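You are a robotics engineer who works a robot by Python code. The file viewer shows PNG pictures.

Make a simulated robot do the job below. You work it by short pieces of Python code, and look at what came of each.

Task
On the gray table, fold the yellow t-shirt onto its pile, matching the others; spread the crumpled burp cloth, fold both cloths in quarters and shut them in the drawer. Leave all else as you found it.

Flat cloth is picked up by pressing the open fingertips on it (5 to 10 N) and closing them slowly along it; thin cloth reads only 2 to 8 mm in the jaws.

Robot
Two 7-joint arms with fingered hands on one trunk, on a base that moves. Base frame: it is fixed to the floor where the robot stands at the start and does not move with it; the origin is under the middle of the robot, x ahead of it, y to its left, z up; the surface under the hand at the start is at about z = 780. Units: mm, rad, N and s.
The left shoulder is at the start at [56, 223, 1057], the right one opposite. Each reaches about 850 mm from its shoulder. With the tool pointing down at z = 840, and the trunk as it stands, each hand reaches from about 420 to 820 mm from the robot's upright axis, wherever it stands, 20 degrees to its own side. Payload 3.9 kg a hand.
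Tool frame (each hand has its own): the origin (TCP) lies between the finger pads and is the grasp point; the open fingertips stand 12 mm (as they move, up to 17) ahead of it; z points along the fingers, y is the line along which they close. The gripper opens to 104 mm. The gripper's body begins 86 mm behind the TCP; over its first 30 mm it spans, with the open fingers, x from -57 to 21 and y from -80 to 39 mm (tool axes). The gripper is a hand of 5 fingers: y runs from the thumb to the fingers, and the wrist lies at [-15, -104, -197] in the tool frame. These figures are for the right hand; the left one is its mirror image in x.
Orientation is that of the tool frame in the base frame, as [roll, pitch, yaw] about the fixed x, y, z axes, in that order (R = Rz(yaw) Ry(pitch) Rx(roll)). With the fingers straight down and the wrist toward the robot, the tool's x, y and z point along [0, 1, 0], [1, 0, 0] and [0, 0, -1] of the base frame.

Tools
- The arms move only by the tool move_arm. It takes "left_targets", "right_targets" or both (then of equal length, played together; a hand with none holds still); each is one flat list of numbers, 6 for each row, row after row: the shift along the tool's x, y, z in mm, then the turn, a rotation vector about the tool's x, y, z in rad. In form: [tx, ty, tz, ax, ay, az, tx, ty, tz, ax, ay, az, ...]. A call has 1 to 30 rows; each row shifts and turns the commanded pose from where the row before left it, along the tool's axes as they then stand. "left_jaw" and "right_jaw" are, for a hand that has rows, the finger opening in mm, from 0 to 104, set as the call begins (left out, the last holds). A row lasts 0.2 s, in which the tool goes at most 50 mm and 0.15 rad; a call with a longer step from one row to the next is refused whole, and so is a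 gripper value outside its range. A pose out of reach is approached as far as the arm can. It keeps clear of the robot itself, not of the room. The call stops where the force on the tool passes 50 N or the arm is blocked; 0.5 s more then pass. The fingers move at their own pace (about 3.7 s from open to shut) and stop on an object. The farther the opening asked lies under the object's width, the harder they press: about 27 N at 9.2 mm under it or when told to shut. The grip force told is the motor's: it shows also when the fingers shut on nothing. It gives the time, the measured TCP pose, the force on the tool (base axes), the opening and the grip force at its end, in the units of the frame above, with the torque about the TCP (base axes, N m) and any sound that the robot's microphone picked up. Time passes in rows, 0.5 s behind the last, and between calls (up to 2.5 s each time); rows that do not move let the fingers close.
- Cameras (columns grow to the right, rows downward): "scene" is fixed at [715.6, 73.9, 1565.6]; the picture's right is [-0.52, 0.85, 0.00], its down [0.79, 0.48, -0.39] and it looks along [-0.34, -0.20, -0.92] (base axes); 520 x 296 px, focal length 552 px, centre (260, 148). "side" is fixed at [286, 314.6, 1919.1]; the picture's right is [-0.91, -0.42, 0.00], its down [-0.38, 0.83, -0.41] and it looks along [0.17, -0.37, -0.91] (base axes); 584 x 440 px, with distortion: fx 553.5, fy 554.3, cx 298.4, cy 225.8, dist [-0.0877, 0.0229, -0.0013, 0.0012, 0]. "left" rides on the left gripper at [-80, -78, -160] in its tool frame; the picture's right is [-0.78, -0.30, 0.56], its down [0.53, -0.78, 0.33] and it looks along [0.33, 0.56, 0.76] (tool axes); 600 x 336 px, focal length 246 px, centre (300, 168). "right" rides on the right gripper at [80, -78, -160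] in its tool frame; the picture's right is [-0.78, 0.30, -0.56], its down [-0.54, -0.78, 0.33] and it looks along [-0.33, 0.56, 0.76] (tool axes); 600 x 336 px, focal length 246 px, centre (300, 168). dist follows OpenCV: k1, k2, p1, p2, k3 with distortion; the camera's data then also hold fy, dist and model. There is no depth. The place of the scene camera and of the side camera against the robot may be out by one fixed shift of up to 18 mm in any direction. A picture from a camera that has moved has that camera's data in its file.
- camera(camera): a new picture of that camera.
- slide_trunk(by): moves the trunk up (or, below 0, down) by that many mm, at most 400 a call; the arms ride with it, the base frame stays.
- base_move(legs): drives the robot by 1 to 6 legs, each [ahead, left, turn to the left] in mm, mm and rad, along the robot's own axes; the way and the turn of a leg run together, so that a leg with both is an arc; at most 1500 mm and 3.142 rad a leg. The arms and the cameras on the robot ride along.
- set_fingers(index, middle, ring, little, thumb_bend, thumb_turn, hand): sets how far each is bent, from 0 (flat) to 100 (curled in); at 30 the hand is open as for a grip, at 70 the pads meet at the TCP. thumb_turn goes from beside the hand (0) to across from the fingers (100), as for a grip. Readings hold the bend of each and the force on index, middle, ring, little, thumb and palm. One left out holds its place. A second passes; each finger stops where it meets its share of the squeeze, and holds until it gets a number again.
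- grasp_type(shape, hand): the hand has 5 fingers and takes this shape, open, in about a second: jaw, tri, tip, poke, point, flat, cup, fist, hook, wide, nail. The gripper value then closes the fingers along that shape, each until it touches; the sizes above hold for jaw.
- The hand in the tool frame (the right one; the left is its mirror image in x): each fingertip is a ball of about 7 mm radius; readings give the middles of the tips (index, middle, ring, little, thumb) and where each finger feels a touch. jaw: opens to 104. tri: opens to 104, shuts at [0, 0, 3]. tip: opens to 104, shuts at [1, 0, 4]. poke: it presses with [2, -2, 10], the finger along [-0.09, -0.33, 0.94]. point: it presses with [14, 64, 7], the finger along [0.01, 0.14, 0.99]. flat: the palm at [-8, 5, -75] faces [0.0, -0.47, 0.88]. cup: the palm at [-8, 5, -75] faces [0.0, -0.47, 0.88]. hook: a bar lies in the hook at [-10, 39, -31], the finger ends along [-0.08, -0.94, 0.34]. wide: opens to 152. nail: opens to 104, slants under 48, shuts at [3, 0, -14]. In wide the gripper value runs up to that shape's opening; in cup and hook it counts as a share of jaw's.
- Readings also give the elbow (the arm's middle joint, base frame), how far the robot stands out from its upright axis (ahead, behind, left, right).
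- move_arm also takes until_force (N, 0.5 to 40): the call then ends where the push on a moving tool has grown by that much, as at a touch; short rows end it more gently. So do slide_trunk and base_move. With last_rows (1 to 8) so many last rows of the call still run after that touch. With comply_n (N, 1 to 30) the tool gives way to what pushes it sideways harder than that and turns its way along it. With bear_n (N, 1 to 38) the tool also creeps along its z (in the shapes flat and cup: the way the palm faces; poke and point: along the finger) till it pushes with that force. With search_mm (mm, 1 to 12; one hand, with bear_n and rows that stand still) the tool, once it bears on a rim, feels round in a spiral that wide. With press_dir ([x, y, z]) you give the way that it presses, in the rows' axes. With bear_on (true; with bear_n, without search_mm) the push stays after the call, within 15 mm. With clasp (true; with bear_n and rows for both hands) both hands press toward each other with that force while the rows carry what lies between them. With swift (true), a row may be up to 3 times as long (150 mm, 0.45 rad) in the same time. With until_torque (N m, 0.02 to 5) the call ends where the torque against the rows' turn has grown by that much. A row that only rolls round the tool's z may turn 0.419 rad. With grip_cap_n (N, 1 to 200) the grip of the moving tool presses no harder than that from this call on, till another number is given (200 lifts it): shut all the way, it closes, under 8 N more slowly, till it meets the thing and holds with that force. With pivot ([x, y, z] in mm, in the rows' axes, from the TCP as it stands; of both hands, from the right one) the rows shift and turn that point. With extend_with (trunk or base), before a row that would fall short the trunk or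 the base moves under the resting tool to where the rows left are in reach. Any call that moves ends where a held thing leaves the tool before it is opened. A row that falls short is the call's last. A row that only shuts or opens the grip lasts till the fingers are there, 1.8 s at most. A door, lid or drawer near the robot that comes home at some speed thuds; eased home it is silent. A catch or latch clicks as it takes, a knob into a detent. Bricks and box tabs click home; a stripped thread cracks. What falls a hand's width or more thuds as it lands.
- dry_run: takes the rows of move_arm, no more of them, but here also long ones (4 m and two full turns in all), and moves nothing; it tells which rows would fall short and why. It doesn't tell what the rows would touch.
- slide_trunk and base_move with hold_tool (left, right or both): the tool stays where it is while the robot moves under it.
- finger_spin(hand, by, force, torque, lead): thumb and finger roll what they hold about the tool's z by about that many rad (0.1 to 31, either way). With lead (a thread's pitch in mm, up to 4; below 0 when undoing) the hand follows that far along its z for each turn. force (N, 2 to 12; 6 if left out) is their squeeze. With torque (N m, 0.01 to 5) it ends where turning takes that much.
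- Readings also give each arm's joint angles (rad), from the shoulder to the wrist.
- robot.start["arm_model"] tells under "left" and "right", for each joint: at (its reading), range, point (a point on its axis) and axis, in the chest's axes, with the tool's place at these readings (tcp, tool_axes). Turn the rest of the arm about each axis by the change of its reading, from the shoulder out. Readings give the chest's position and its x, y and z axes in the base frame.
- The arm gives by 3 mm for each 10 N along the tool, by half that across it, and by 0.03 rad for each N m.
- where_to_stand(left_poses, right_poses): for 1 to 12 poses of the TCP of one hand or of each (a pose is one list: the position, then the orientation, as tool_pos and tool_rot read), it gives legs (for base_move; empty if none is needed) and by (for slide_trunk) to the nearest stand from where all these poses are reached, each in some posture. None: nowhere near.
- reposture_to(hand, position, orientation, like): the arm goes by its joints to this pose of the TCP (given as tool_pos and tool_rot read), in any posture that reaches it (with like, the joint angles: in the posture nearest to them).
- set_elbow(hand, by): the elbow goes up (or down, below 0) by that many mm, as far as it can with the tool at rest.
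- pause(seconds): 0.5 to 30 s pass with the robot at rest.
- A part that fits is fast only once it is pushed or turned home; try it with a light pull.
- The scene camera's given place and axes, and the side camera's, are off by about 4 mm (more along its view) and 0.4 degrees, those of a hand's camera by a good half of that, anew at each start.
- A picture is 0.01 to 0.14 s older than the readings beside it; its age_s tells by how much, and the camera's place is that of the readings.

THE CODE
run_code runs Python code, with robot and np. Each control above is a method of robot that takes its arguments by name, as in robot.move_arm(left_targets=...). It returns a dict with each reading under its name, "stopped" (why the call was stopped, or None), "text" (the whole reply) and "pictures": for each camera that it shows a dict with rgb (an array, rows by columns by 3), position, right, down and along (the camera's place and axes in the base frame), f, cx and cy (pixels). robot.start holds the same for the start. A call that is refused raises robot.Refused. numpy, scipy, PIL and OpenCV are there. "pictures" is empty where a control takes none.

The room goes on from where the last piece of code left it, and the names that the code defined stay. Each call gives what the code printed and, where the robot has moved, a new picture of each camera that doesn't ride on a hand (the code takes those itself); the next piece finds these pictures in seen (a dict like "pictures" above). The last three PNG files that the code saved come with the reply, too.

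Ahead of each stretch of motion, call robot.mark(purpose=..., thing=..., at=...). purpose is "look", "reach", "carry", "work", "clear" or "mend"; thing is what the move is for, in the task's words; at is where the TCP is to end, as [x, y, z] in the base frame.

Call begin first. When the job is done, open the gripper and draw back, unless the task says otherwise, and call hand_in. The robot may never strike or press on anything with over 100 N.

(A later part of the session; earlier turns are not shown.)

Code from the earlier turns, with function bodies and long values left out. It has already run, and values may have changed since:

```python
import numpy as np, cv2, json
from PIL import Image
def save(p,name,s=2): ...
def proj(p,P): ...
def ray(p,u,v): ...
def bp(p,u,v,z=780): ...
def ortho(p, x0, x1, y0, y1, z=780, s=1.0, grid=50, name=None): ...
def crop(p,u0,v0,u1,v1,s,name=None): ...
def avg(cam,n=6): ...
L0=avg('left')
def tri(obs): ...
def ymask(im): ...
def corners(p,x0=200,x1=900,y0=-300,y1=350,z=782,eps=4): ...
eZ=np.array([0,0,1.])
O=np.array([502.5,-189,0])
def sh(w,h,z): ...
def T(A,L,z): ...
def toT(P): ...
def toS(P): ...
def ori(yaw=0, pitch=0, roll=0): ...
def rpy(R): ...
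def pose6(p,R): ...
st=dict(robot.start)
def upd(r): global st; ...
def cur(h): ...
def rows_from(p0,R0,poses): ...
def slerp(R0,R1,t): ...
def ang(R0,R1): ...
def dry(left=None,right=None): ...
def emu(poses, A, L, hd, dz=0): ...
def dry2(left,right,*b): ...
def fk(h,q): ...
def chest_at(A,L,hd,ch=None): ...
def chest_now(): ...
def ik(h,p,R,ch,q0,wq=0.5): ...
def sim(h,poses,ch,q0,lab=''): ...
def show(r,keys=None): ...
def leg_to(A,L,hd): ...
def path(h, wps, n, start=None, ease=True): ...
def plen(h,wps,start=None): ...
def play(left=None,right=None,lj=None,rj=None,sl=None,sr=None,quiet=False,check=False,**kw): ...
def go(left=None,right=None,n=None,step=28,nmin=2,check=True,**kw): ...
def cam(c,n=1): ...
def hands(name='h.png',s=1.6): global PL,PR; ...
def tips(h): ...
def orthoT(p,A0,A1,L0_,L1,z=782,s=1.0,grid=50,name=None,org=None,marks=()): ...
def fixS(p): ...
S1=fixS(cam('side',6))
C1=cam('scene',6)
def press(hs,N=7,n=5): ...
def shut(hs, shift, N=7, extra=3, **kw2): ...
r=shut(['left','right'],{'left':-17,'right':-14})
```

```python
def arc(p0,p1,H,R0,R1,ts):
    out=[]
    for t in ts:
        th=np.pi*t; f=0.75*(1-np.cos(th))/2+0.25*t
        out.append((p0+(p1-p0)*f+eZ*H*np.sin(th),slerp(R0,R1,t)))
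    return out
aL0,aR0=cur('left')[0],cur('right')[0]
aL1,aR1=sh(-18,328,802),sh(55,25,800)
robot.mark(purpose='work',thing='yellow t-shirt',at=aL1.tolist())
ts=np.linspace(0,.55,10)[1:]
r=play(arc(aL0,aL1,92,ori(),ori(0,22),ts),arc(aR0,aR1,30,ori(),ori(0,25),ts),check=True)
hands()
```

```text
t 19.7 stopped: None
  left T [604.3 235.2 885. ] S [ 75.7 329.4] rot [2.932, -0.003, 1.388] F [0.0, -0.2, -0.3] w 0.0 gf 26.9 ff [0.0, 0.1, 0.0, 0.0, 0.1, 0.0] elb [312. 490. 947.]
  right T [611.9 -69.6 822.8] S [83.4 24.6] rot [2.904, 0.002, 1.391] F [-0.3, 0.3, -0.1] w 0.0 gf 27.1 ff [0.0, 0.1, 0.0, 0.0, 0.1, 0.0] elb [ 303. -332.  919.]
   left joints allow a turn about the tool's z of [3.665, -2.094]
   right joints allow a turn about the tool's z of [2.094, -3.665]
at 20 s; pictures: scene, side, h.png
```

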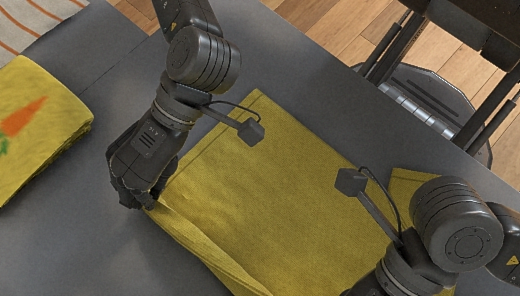

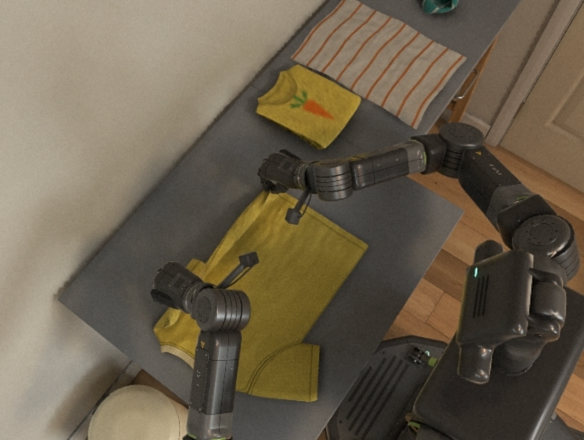

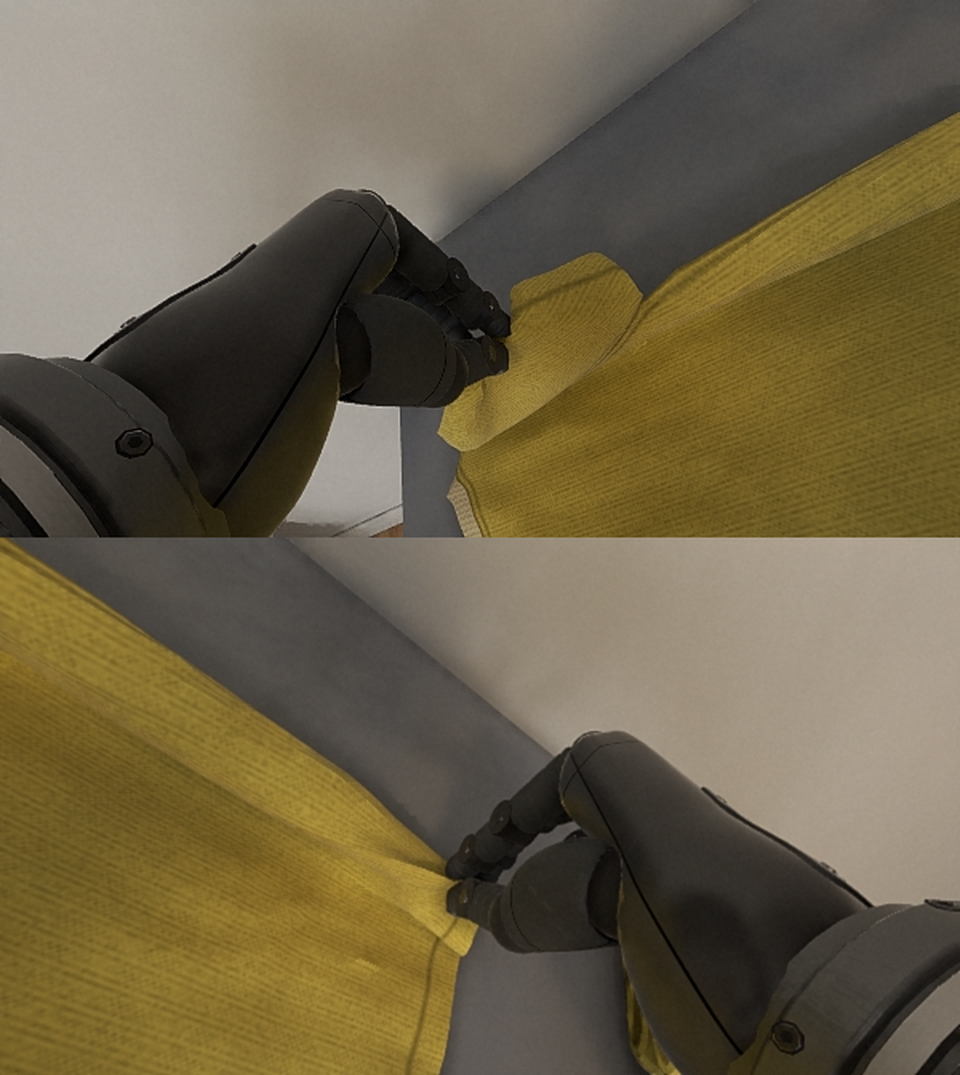

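```python
S1=fixS(cam('side',5)); C1=cam('scene',5)
crop(S1,120,150,340,400,4,'a.png'); crop(C1,90,130,330,296,5,'b.png'); crop(PL,250,50,600,336,3,'c.png')
```

```text
at 20 s; pictures: a.png, b.png, c.png
```

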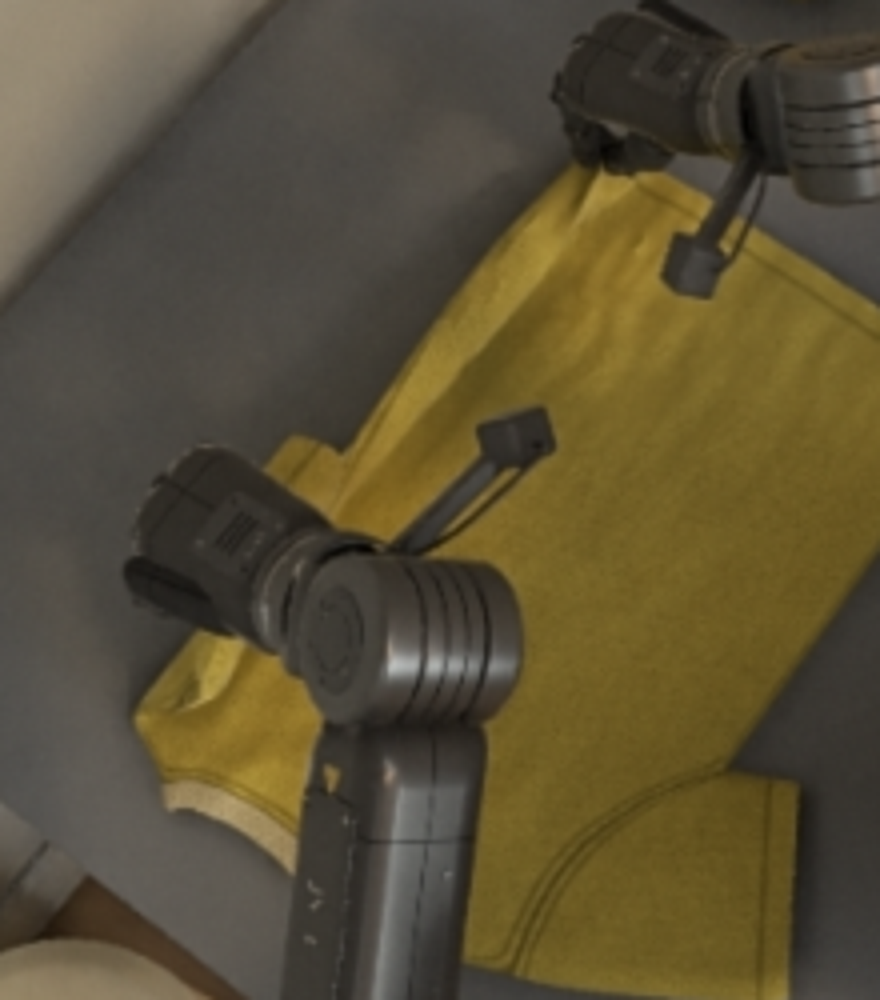

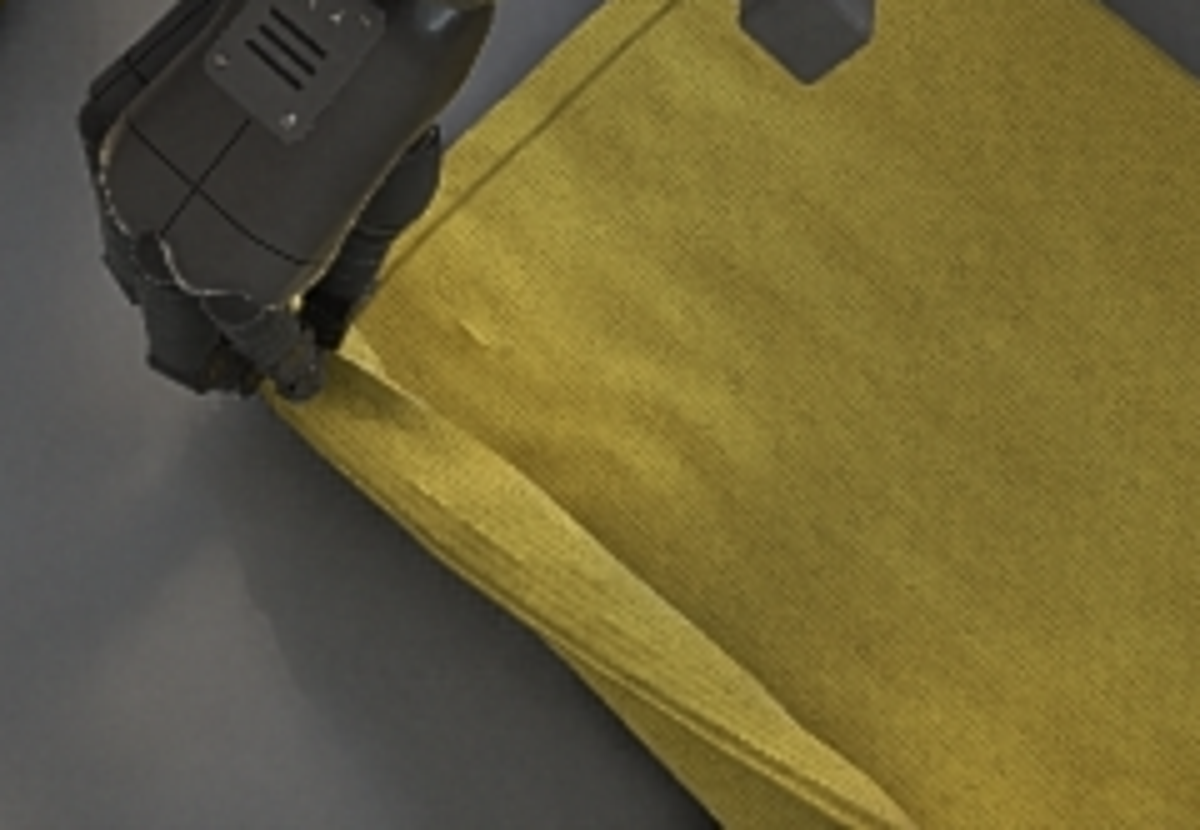

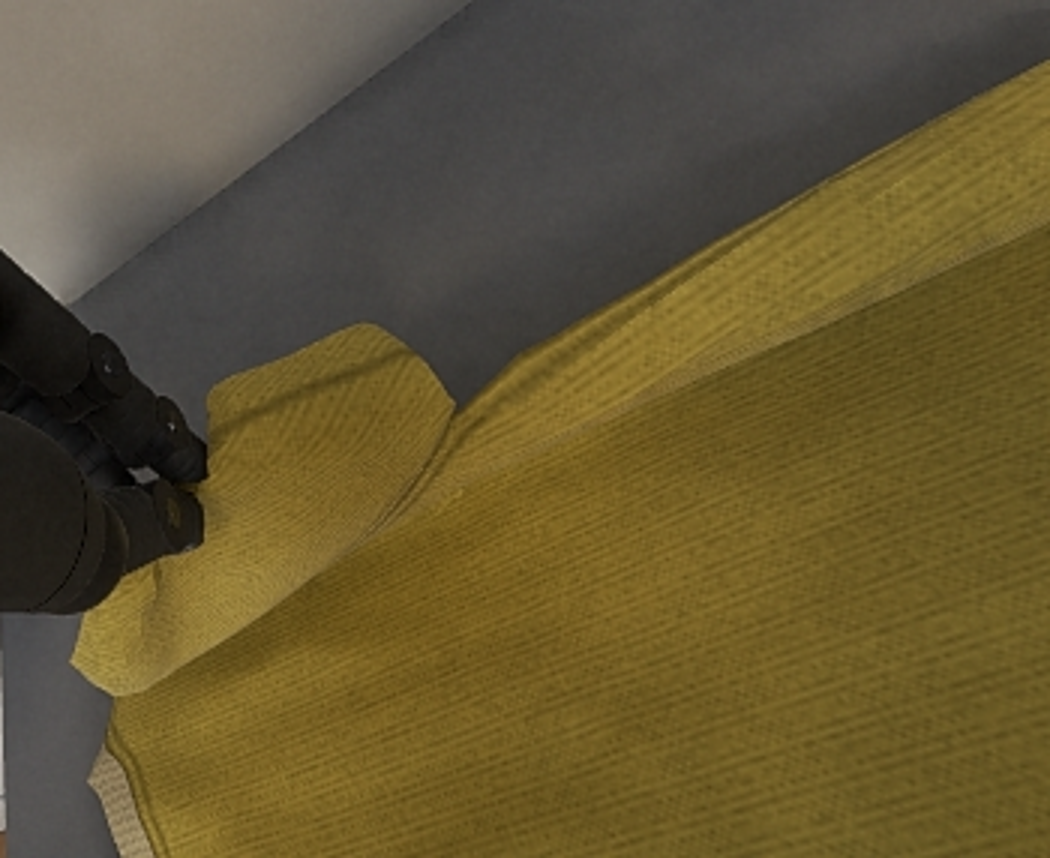

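```python
aL1,aR1=sh(-22,331,806),sh(48,22,803)
r=go(left=[(sh(50,331,898),ori(0,22)),(sh(22,332,884),ori(0,28)),(sh(-5,332,852),ori(0,32)),(aL1,ori(0,33))],
     right=[(sh(74,22,830),ori(0,24)),(sh(63,21,826),ori(0,30)),(sh(53,21,816),ori(0,34)),(aR1,ori(0,35))],n=10)
hands()
S1=fixS(cam('side',5)); C1=cam('scene',5)
crop(S1,120,150,380,420,4,'a.png'); crop(C1,90,80,400,296,4,'b.png')
```

```text
t 22.5 stopped: None
  left T [506.2 236.5 806.5] S [-22.4 330.8] rot [2.567, -0.003, 1.388] F [-0.2, -0.5, 0.3] w 0.0 gf 27.1 ff [0.0, 0.0, 0.0, 0.1, 0.0, 0.0] elb [215. 537. 882.]
  right T [576.  -71.7 803.9] S [47.5 22.5] rot [2.534, 0.003, 1.385] F [-0.2, 0.7, 1.3] w 0.0 gf 27.2 ff [0.0, 0.1, 0.0, 0.0, 0.1, 0.0] elb [ 248. -359.  878.]
   left joints allow a turn about the tool's z of [5.411, -1.571]
   right joints allow a turn about the tool's z of [1.745, -1.396]
at 23 s; pictures: scene, side, h.png, a.png, b.png
```

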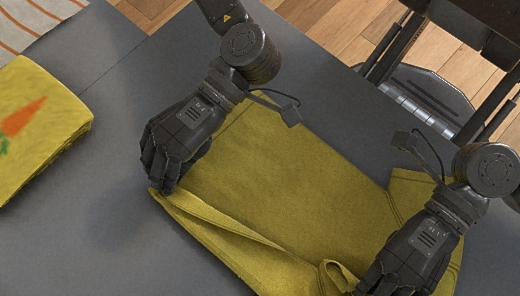

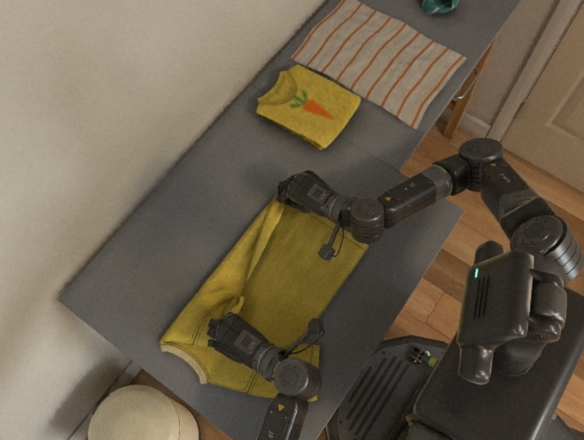

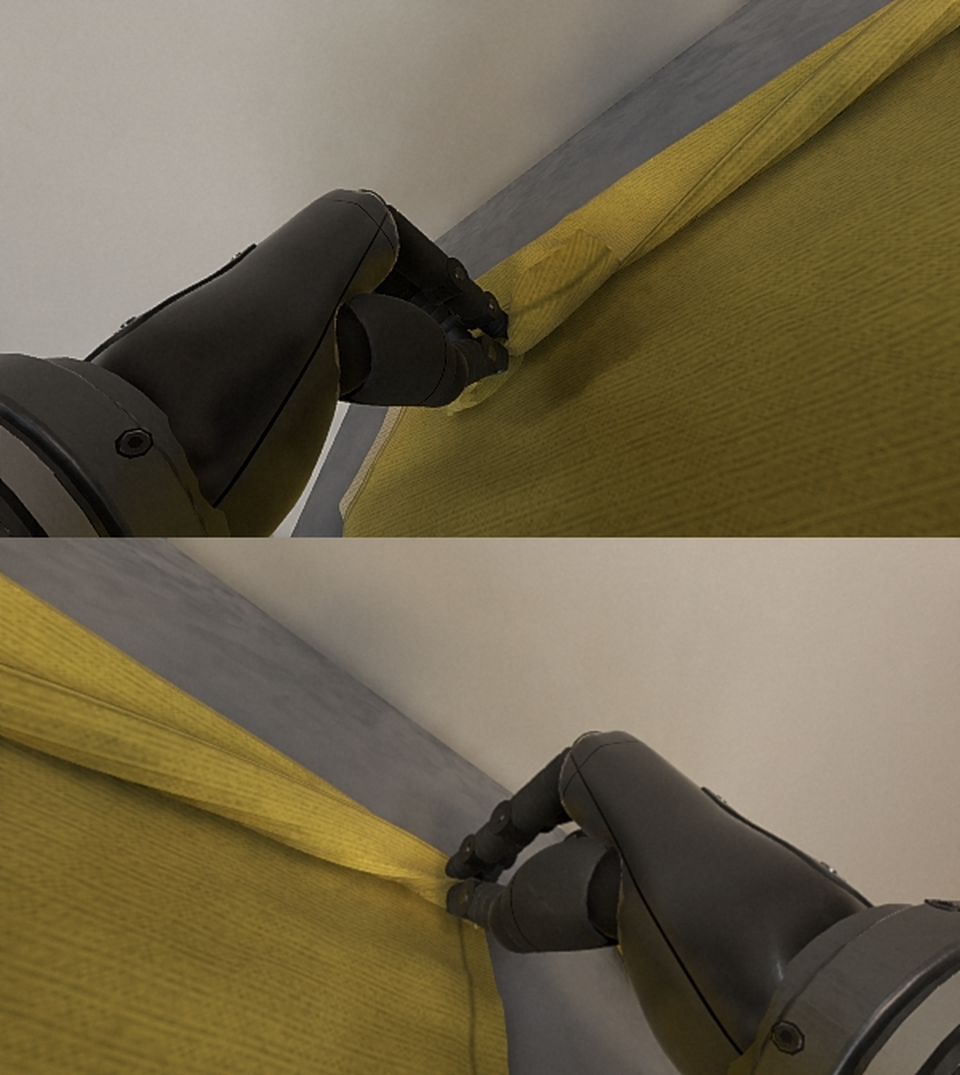

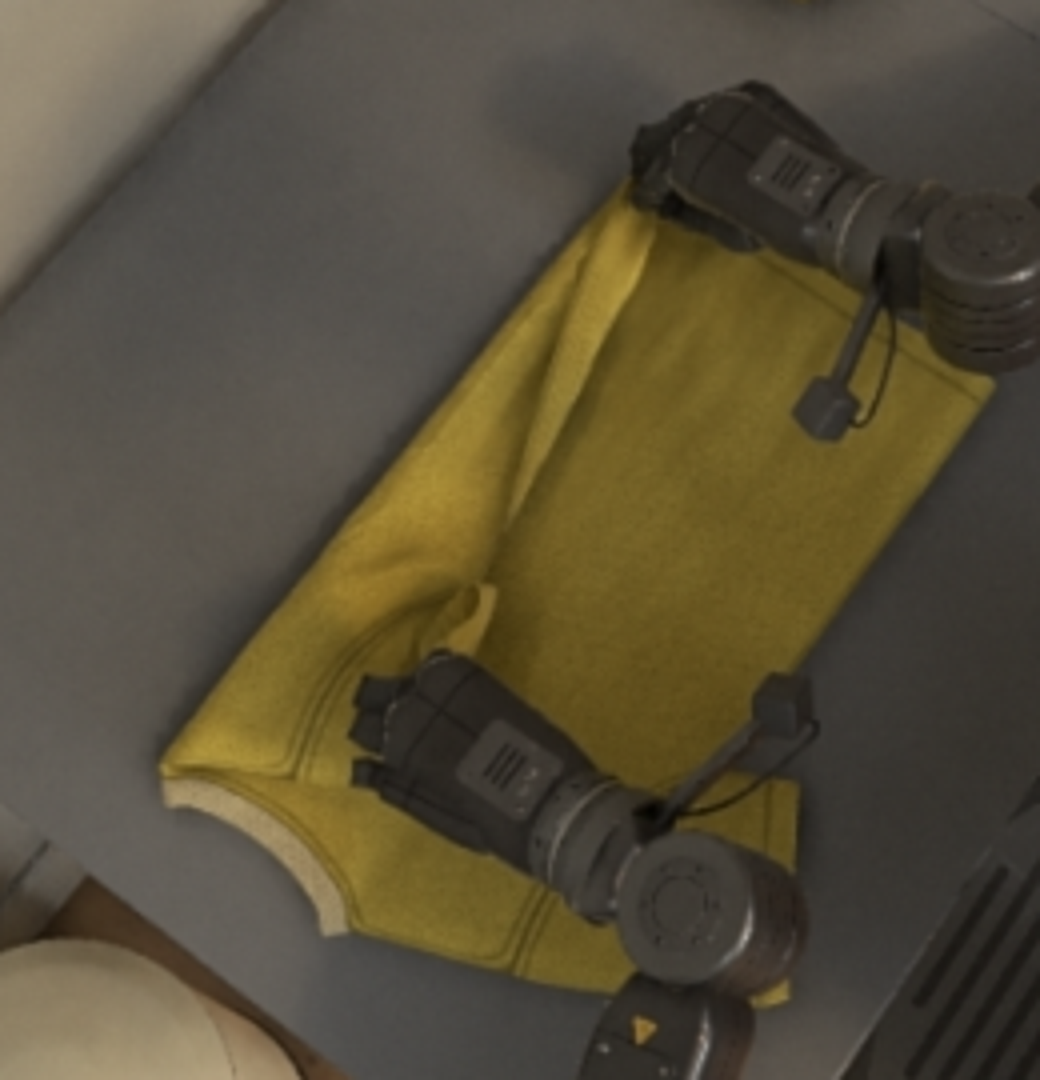

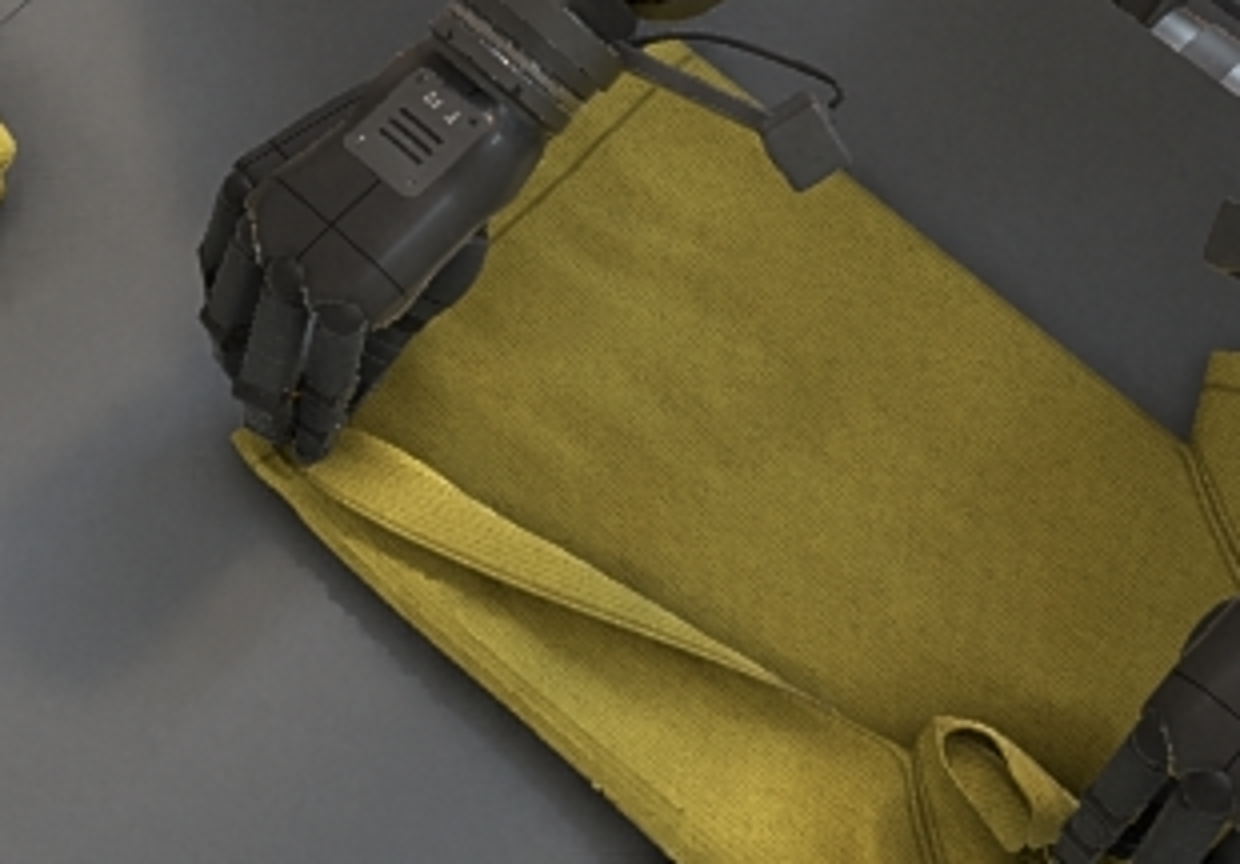

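```python
def top(name='t.png',z=786,box=(-290,200,-60,490),s=1.5,org=O,grid=50):
    global S1,C1
    S1=fixS(cam('side',5)); C1=cam('scene',5)
    a=orthoT(S1,*box,z=z,s=s,org=org,grid=grid); b=orthoT(C1,*box,z=z,s=s,org=org,grid=grid)
    Image.fromarray(np.hstack([a,b])).save(name)
top()
```

```text
at 23 s; pictures: t.png
```

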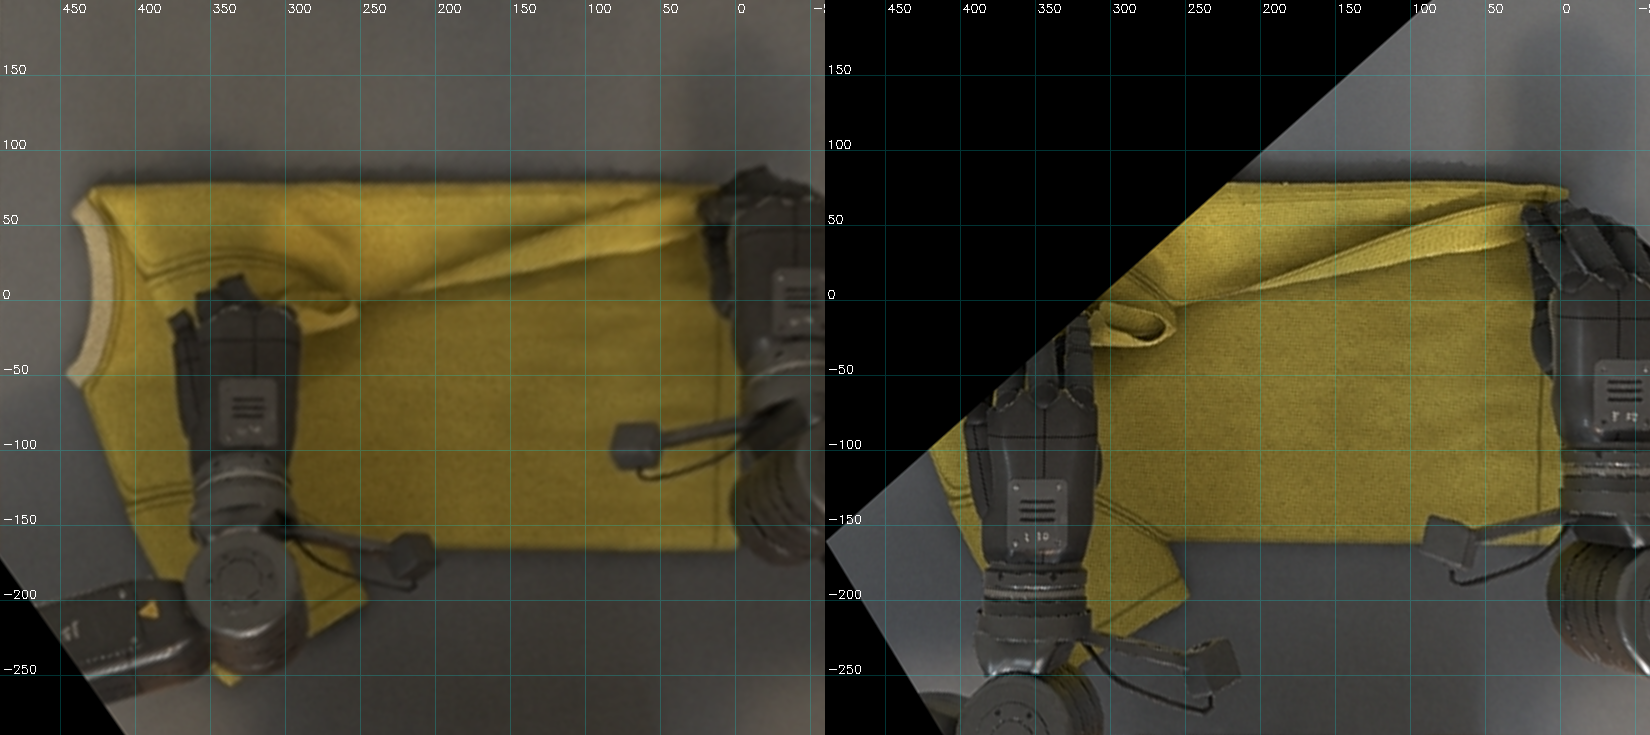

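```python
robot.mark(purpose='clear',thing='yellow t-shirt',at=sh(-34,331,810).tolist())
r=go(left=[(sh(-34,331,809),ori(0,15))],right=[(sh(36,22,806),ori(0,15))],n=6,lj=34,rj=34)
hands(); top()
```

```text
t 24.6 stopped: None
  left T [494.4 236.4 809. ] S [-34.1 330.6] rot [2.878, 0.005, 1.388] F [0.1, 0.0, -0.2] w 35.1 gf 0.1 ff [0.0, 0.0, 0.1, 0.1, 0.1, 0.0] elb [244. 530. 903.]
  right T [564.6 -72.2 805.4] S [36.1 22. ] rot [2.882, -0.003, 1.39] F [0.0, -0.1, -0.3] w 35.4 gf 0.0 ff [0.0, 0.1, 0.1, 0.1, 0.0, 0.0] elb [ 278. -352.  906.]
   left joints allow a turn about the tool's z of [4.363, -0.524]
   right joints allow a turn about the tool's z of [1.745, -4.014]
at 25 s; pictures: scene, side, h.png, t.png
```

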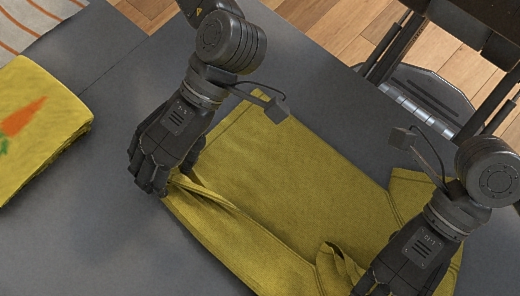

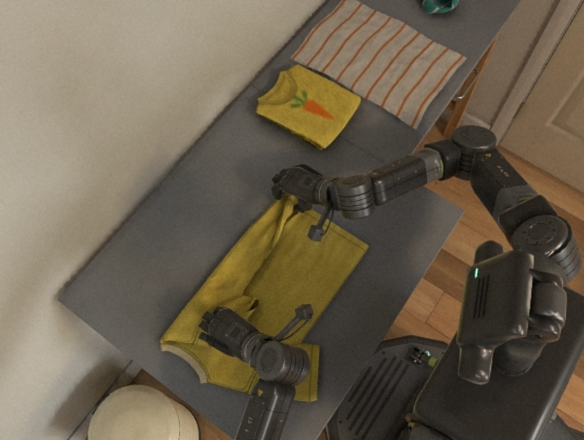

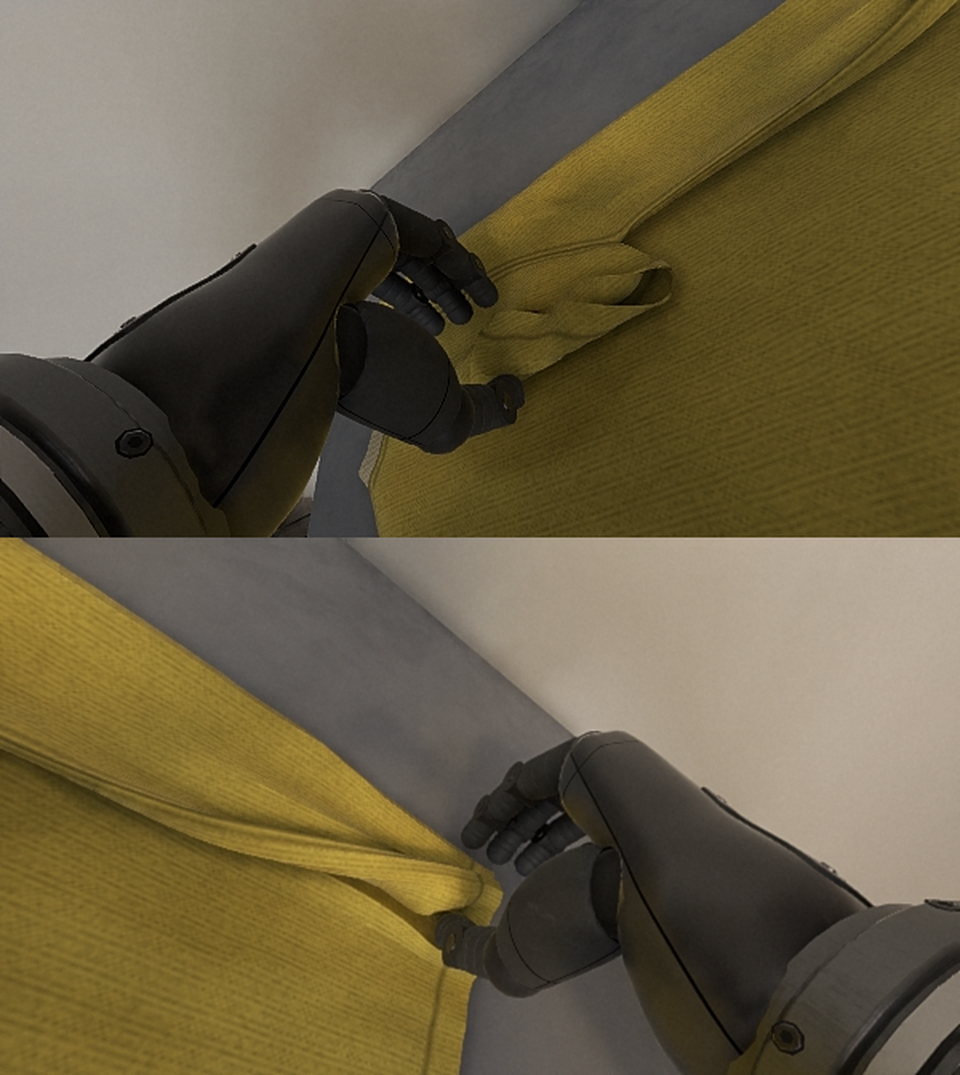

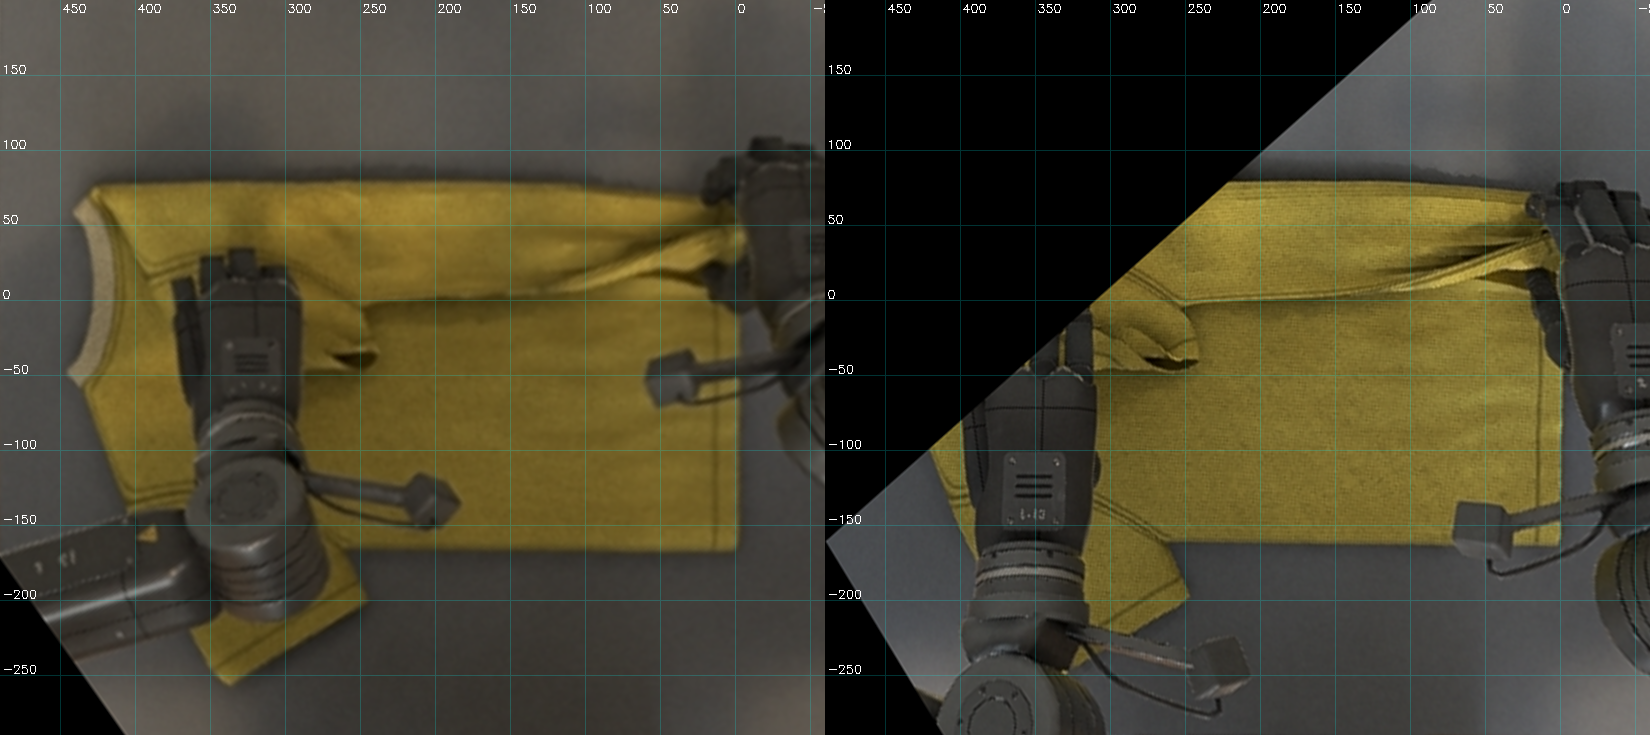

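```python
crop(PR,130,130,360,336,5,'a.png'); crop(PL,240,100,470,300,5,'b.png'); crop(C1,130,140,400,296,5,'c.png')
for h in('left','right'): print([toS(t).round() for t in tips(h)])
```

```text
[array([-10., 324., 812.]), array([-10., 342., 811.]), array([-10., 358., 815.]), array([-12., 374., 826.]), array([-57., 331., 799.])]
[array([ 60.,  28., 809.]), array([ 60.,  11., 808.]), array([ 60.,  -5., 812.]), array([ 58., -20., 824.]), array([ 12.,  22., 795.])]
at 25 s; pictures: a.png, b.png, c.png
```

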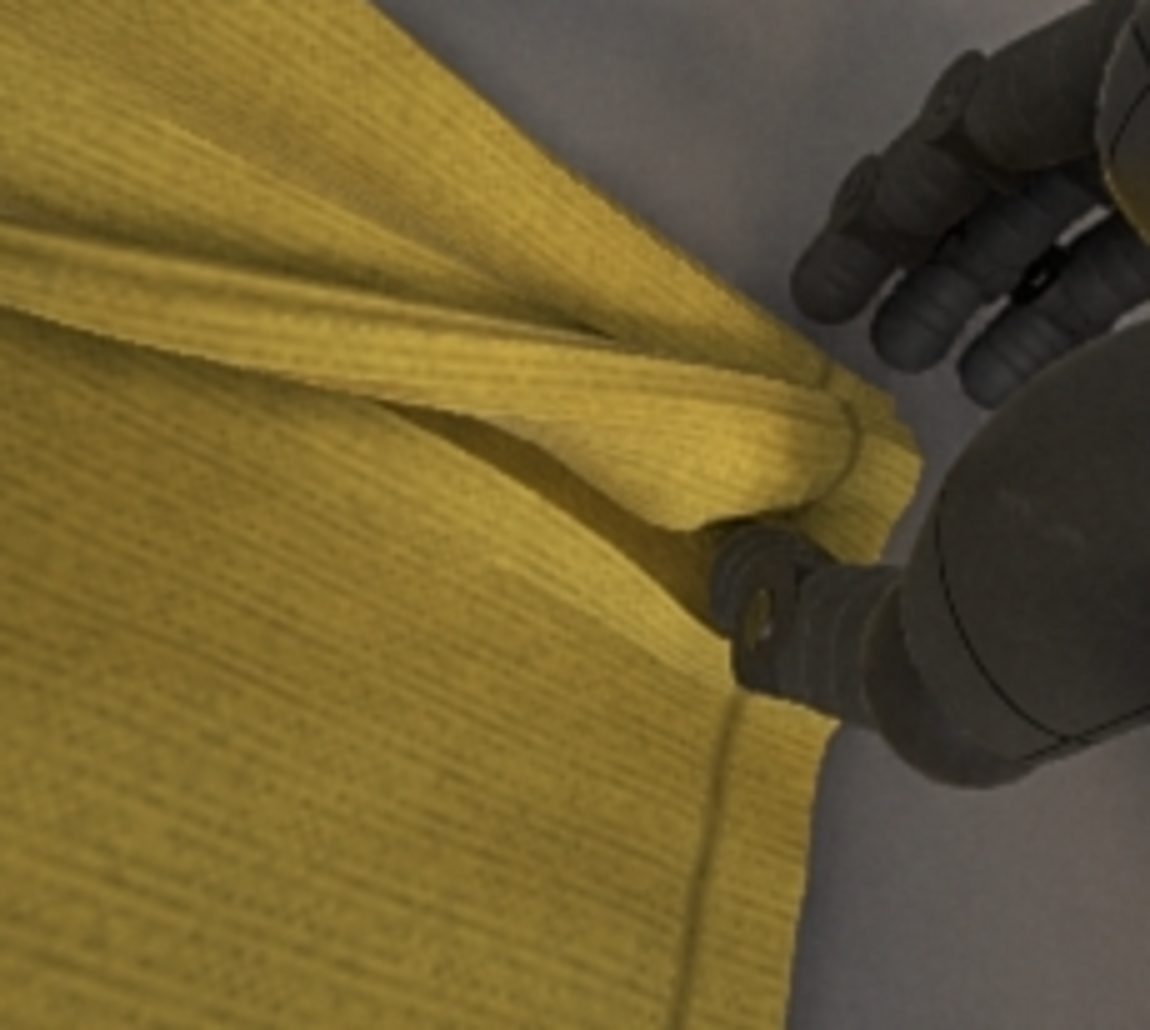

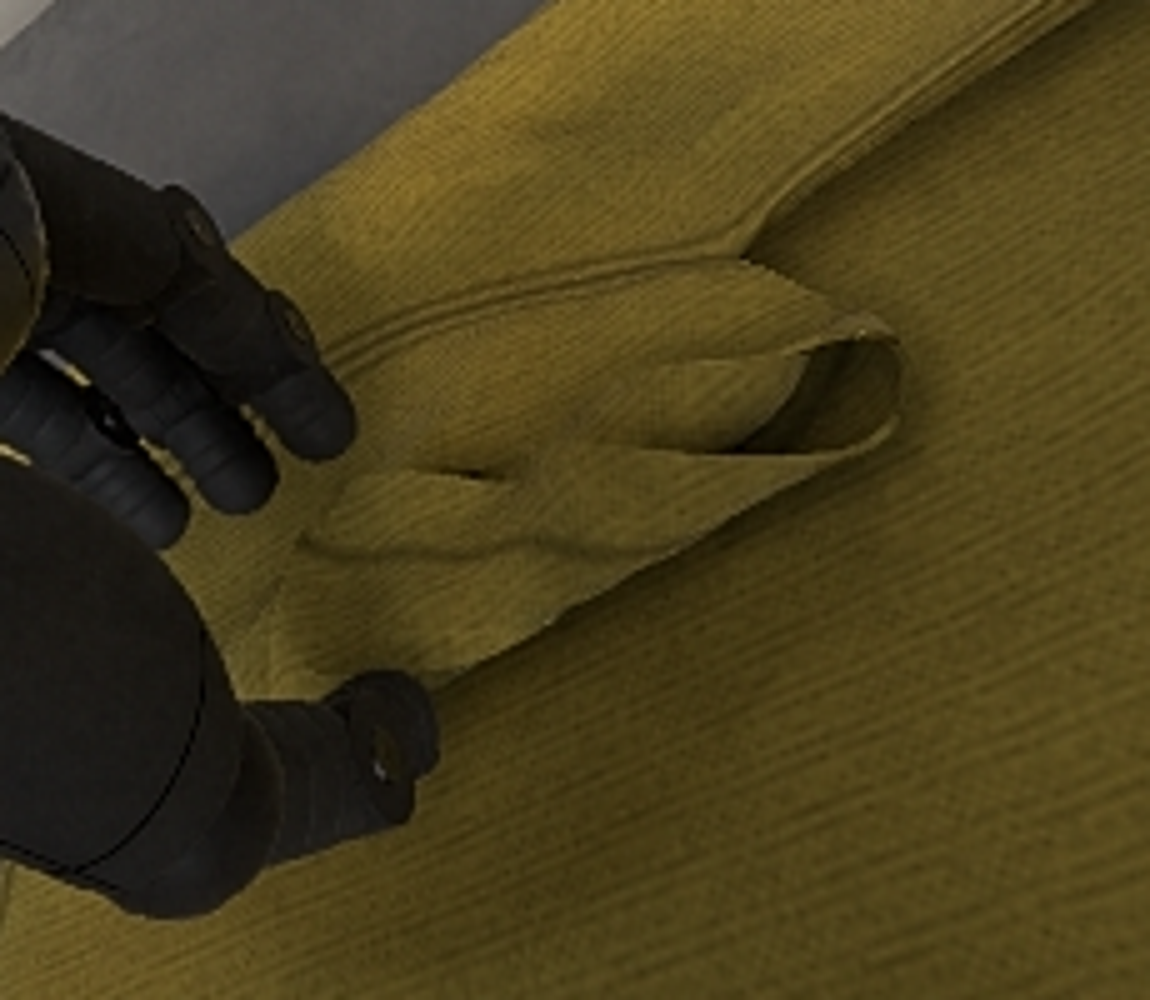

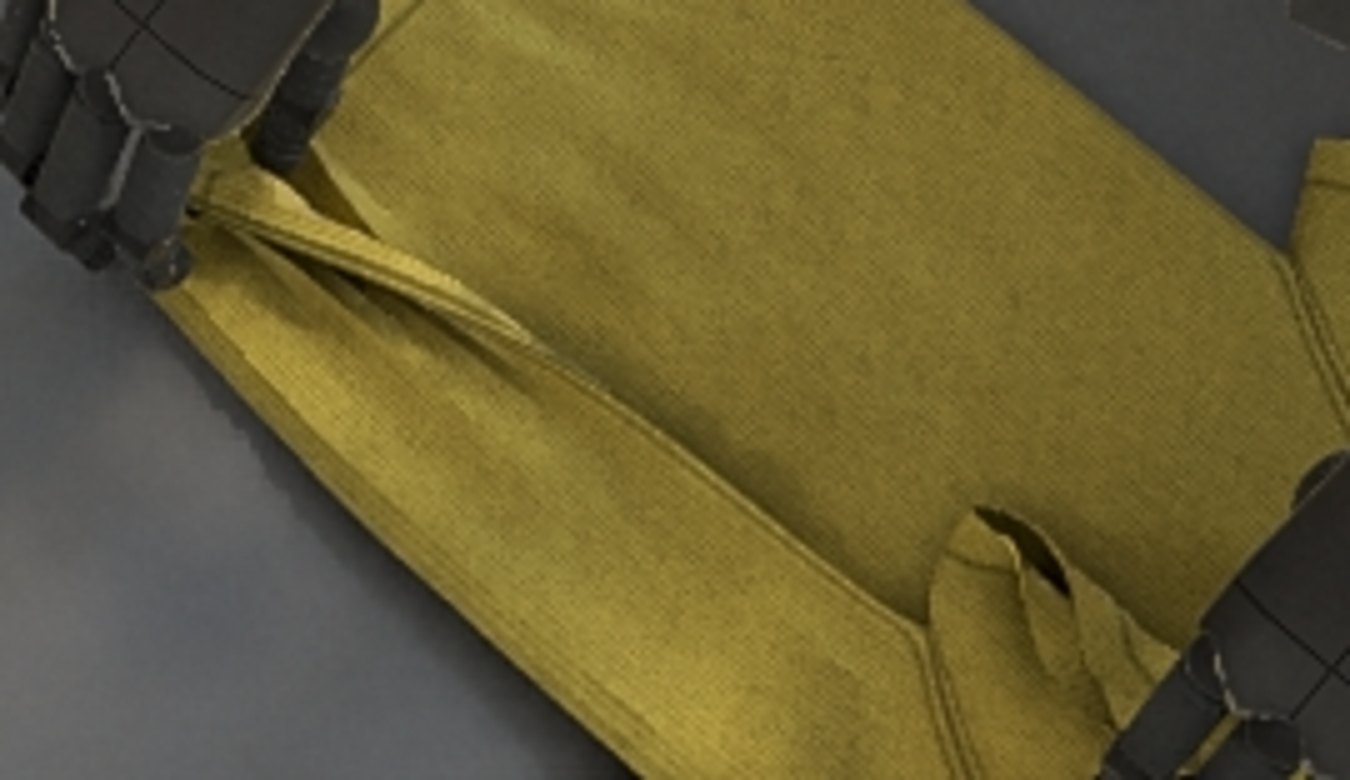

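```python
robot.mark(purpose='work',thing='yellow t-shirt',at=sh(-30,24,830).tolist())
r=go(left=[(sh(-40,331,830),ori(0,5)),(sh(-100,331,850),ori(0,0))],
     right=[(sh(32,24,811),ori(0,-8)),(sh(0,24,809),ori(0,-12)),(sh(-20,24,809),ori(0,-12)),(sh(-30,24,845),ori(0,0))],n=11,lj=30)
hands(); top()
```

```text
t 27.6 stopped: None
  left T [428.2 237.1 849.4] S [-100.4  331.4] rot [3.14, -0.005, 1.388] F [0.2, 0.0, -0.2] w 28.9 gf 0.0 ff [0.1, 0.0, 0.0, 0.0, 0.0, 0.1] elb [270. 525. 929.]
  right T [498.2 -70.6 845. ] S [-30.3  23.7] rot [3.136, -0.002, 1.388] F [0.0, -0.1, 0.1] w 35.6 gf 0.1 ff [0.0, 0.0, 0.1, 0.1, 0.0, 0.0] elb [ 295. -352.  933.]
   left joints allow a turn about the tool's z of [4.363, -1.396]
   right joints allow a turn about the tool's z of [1.745, -4.014]
at 28 s; pictures: scene, side, h.png, t.png
```

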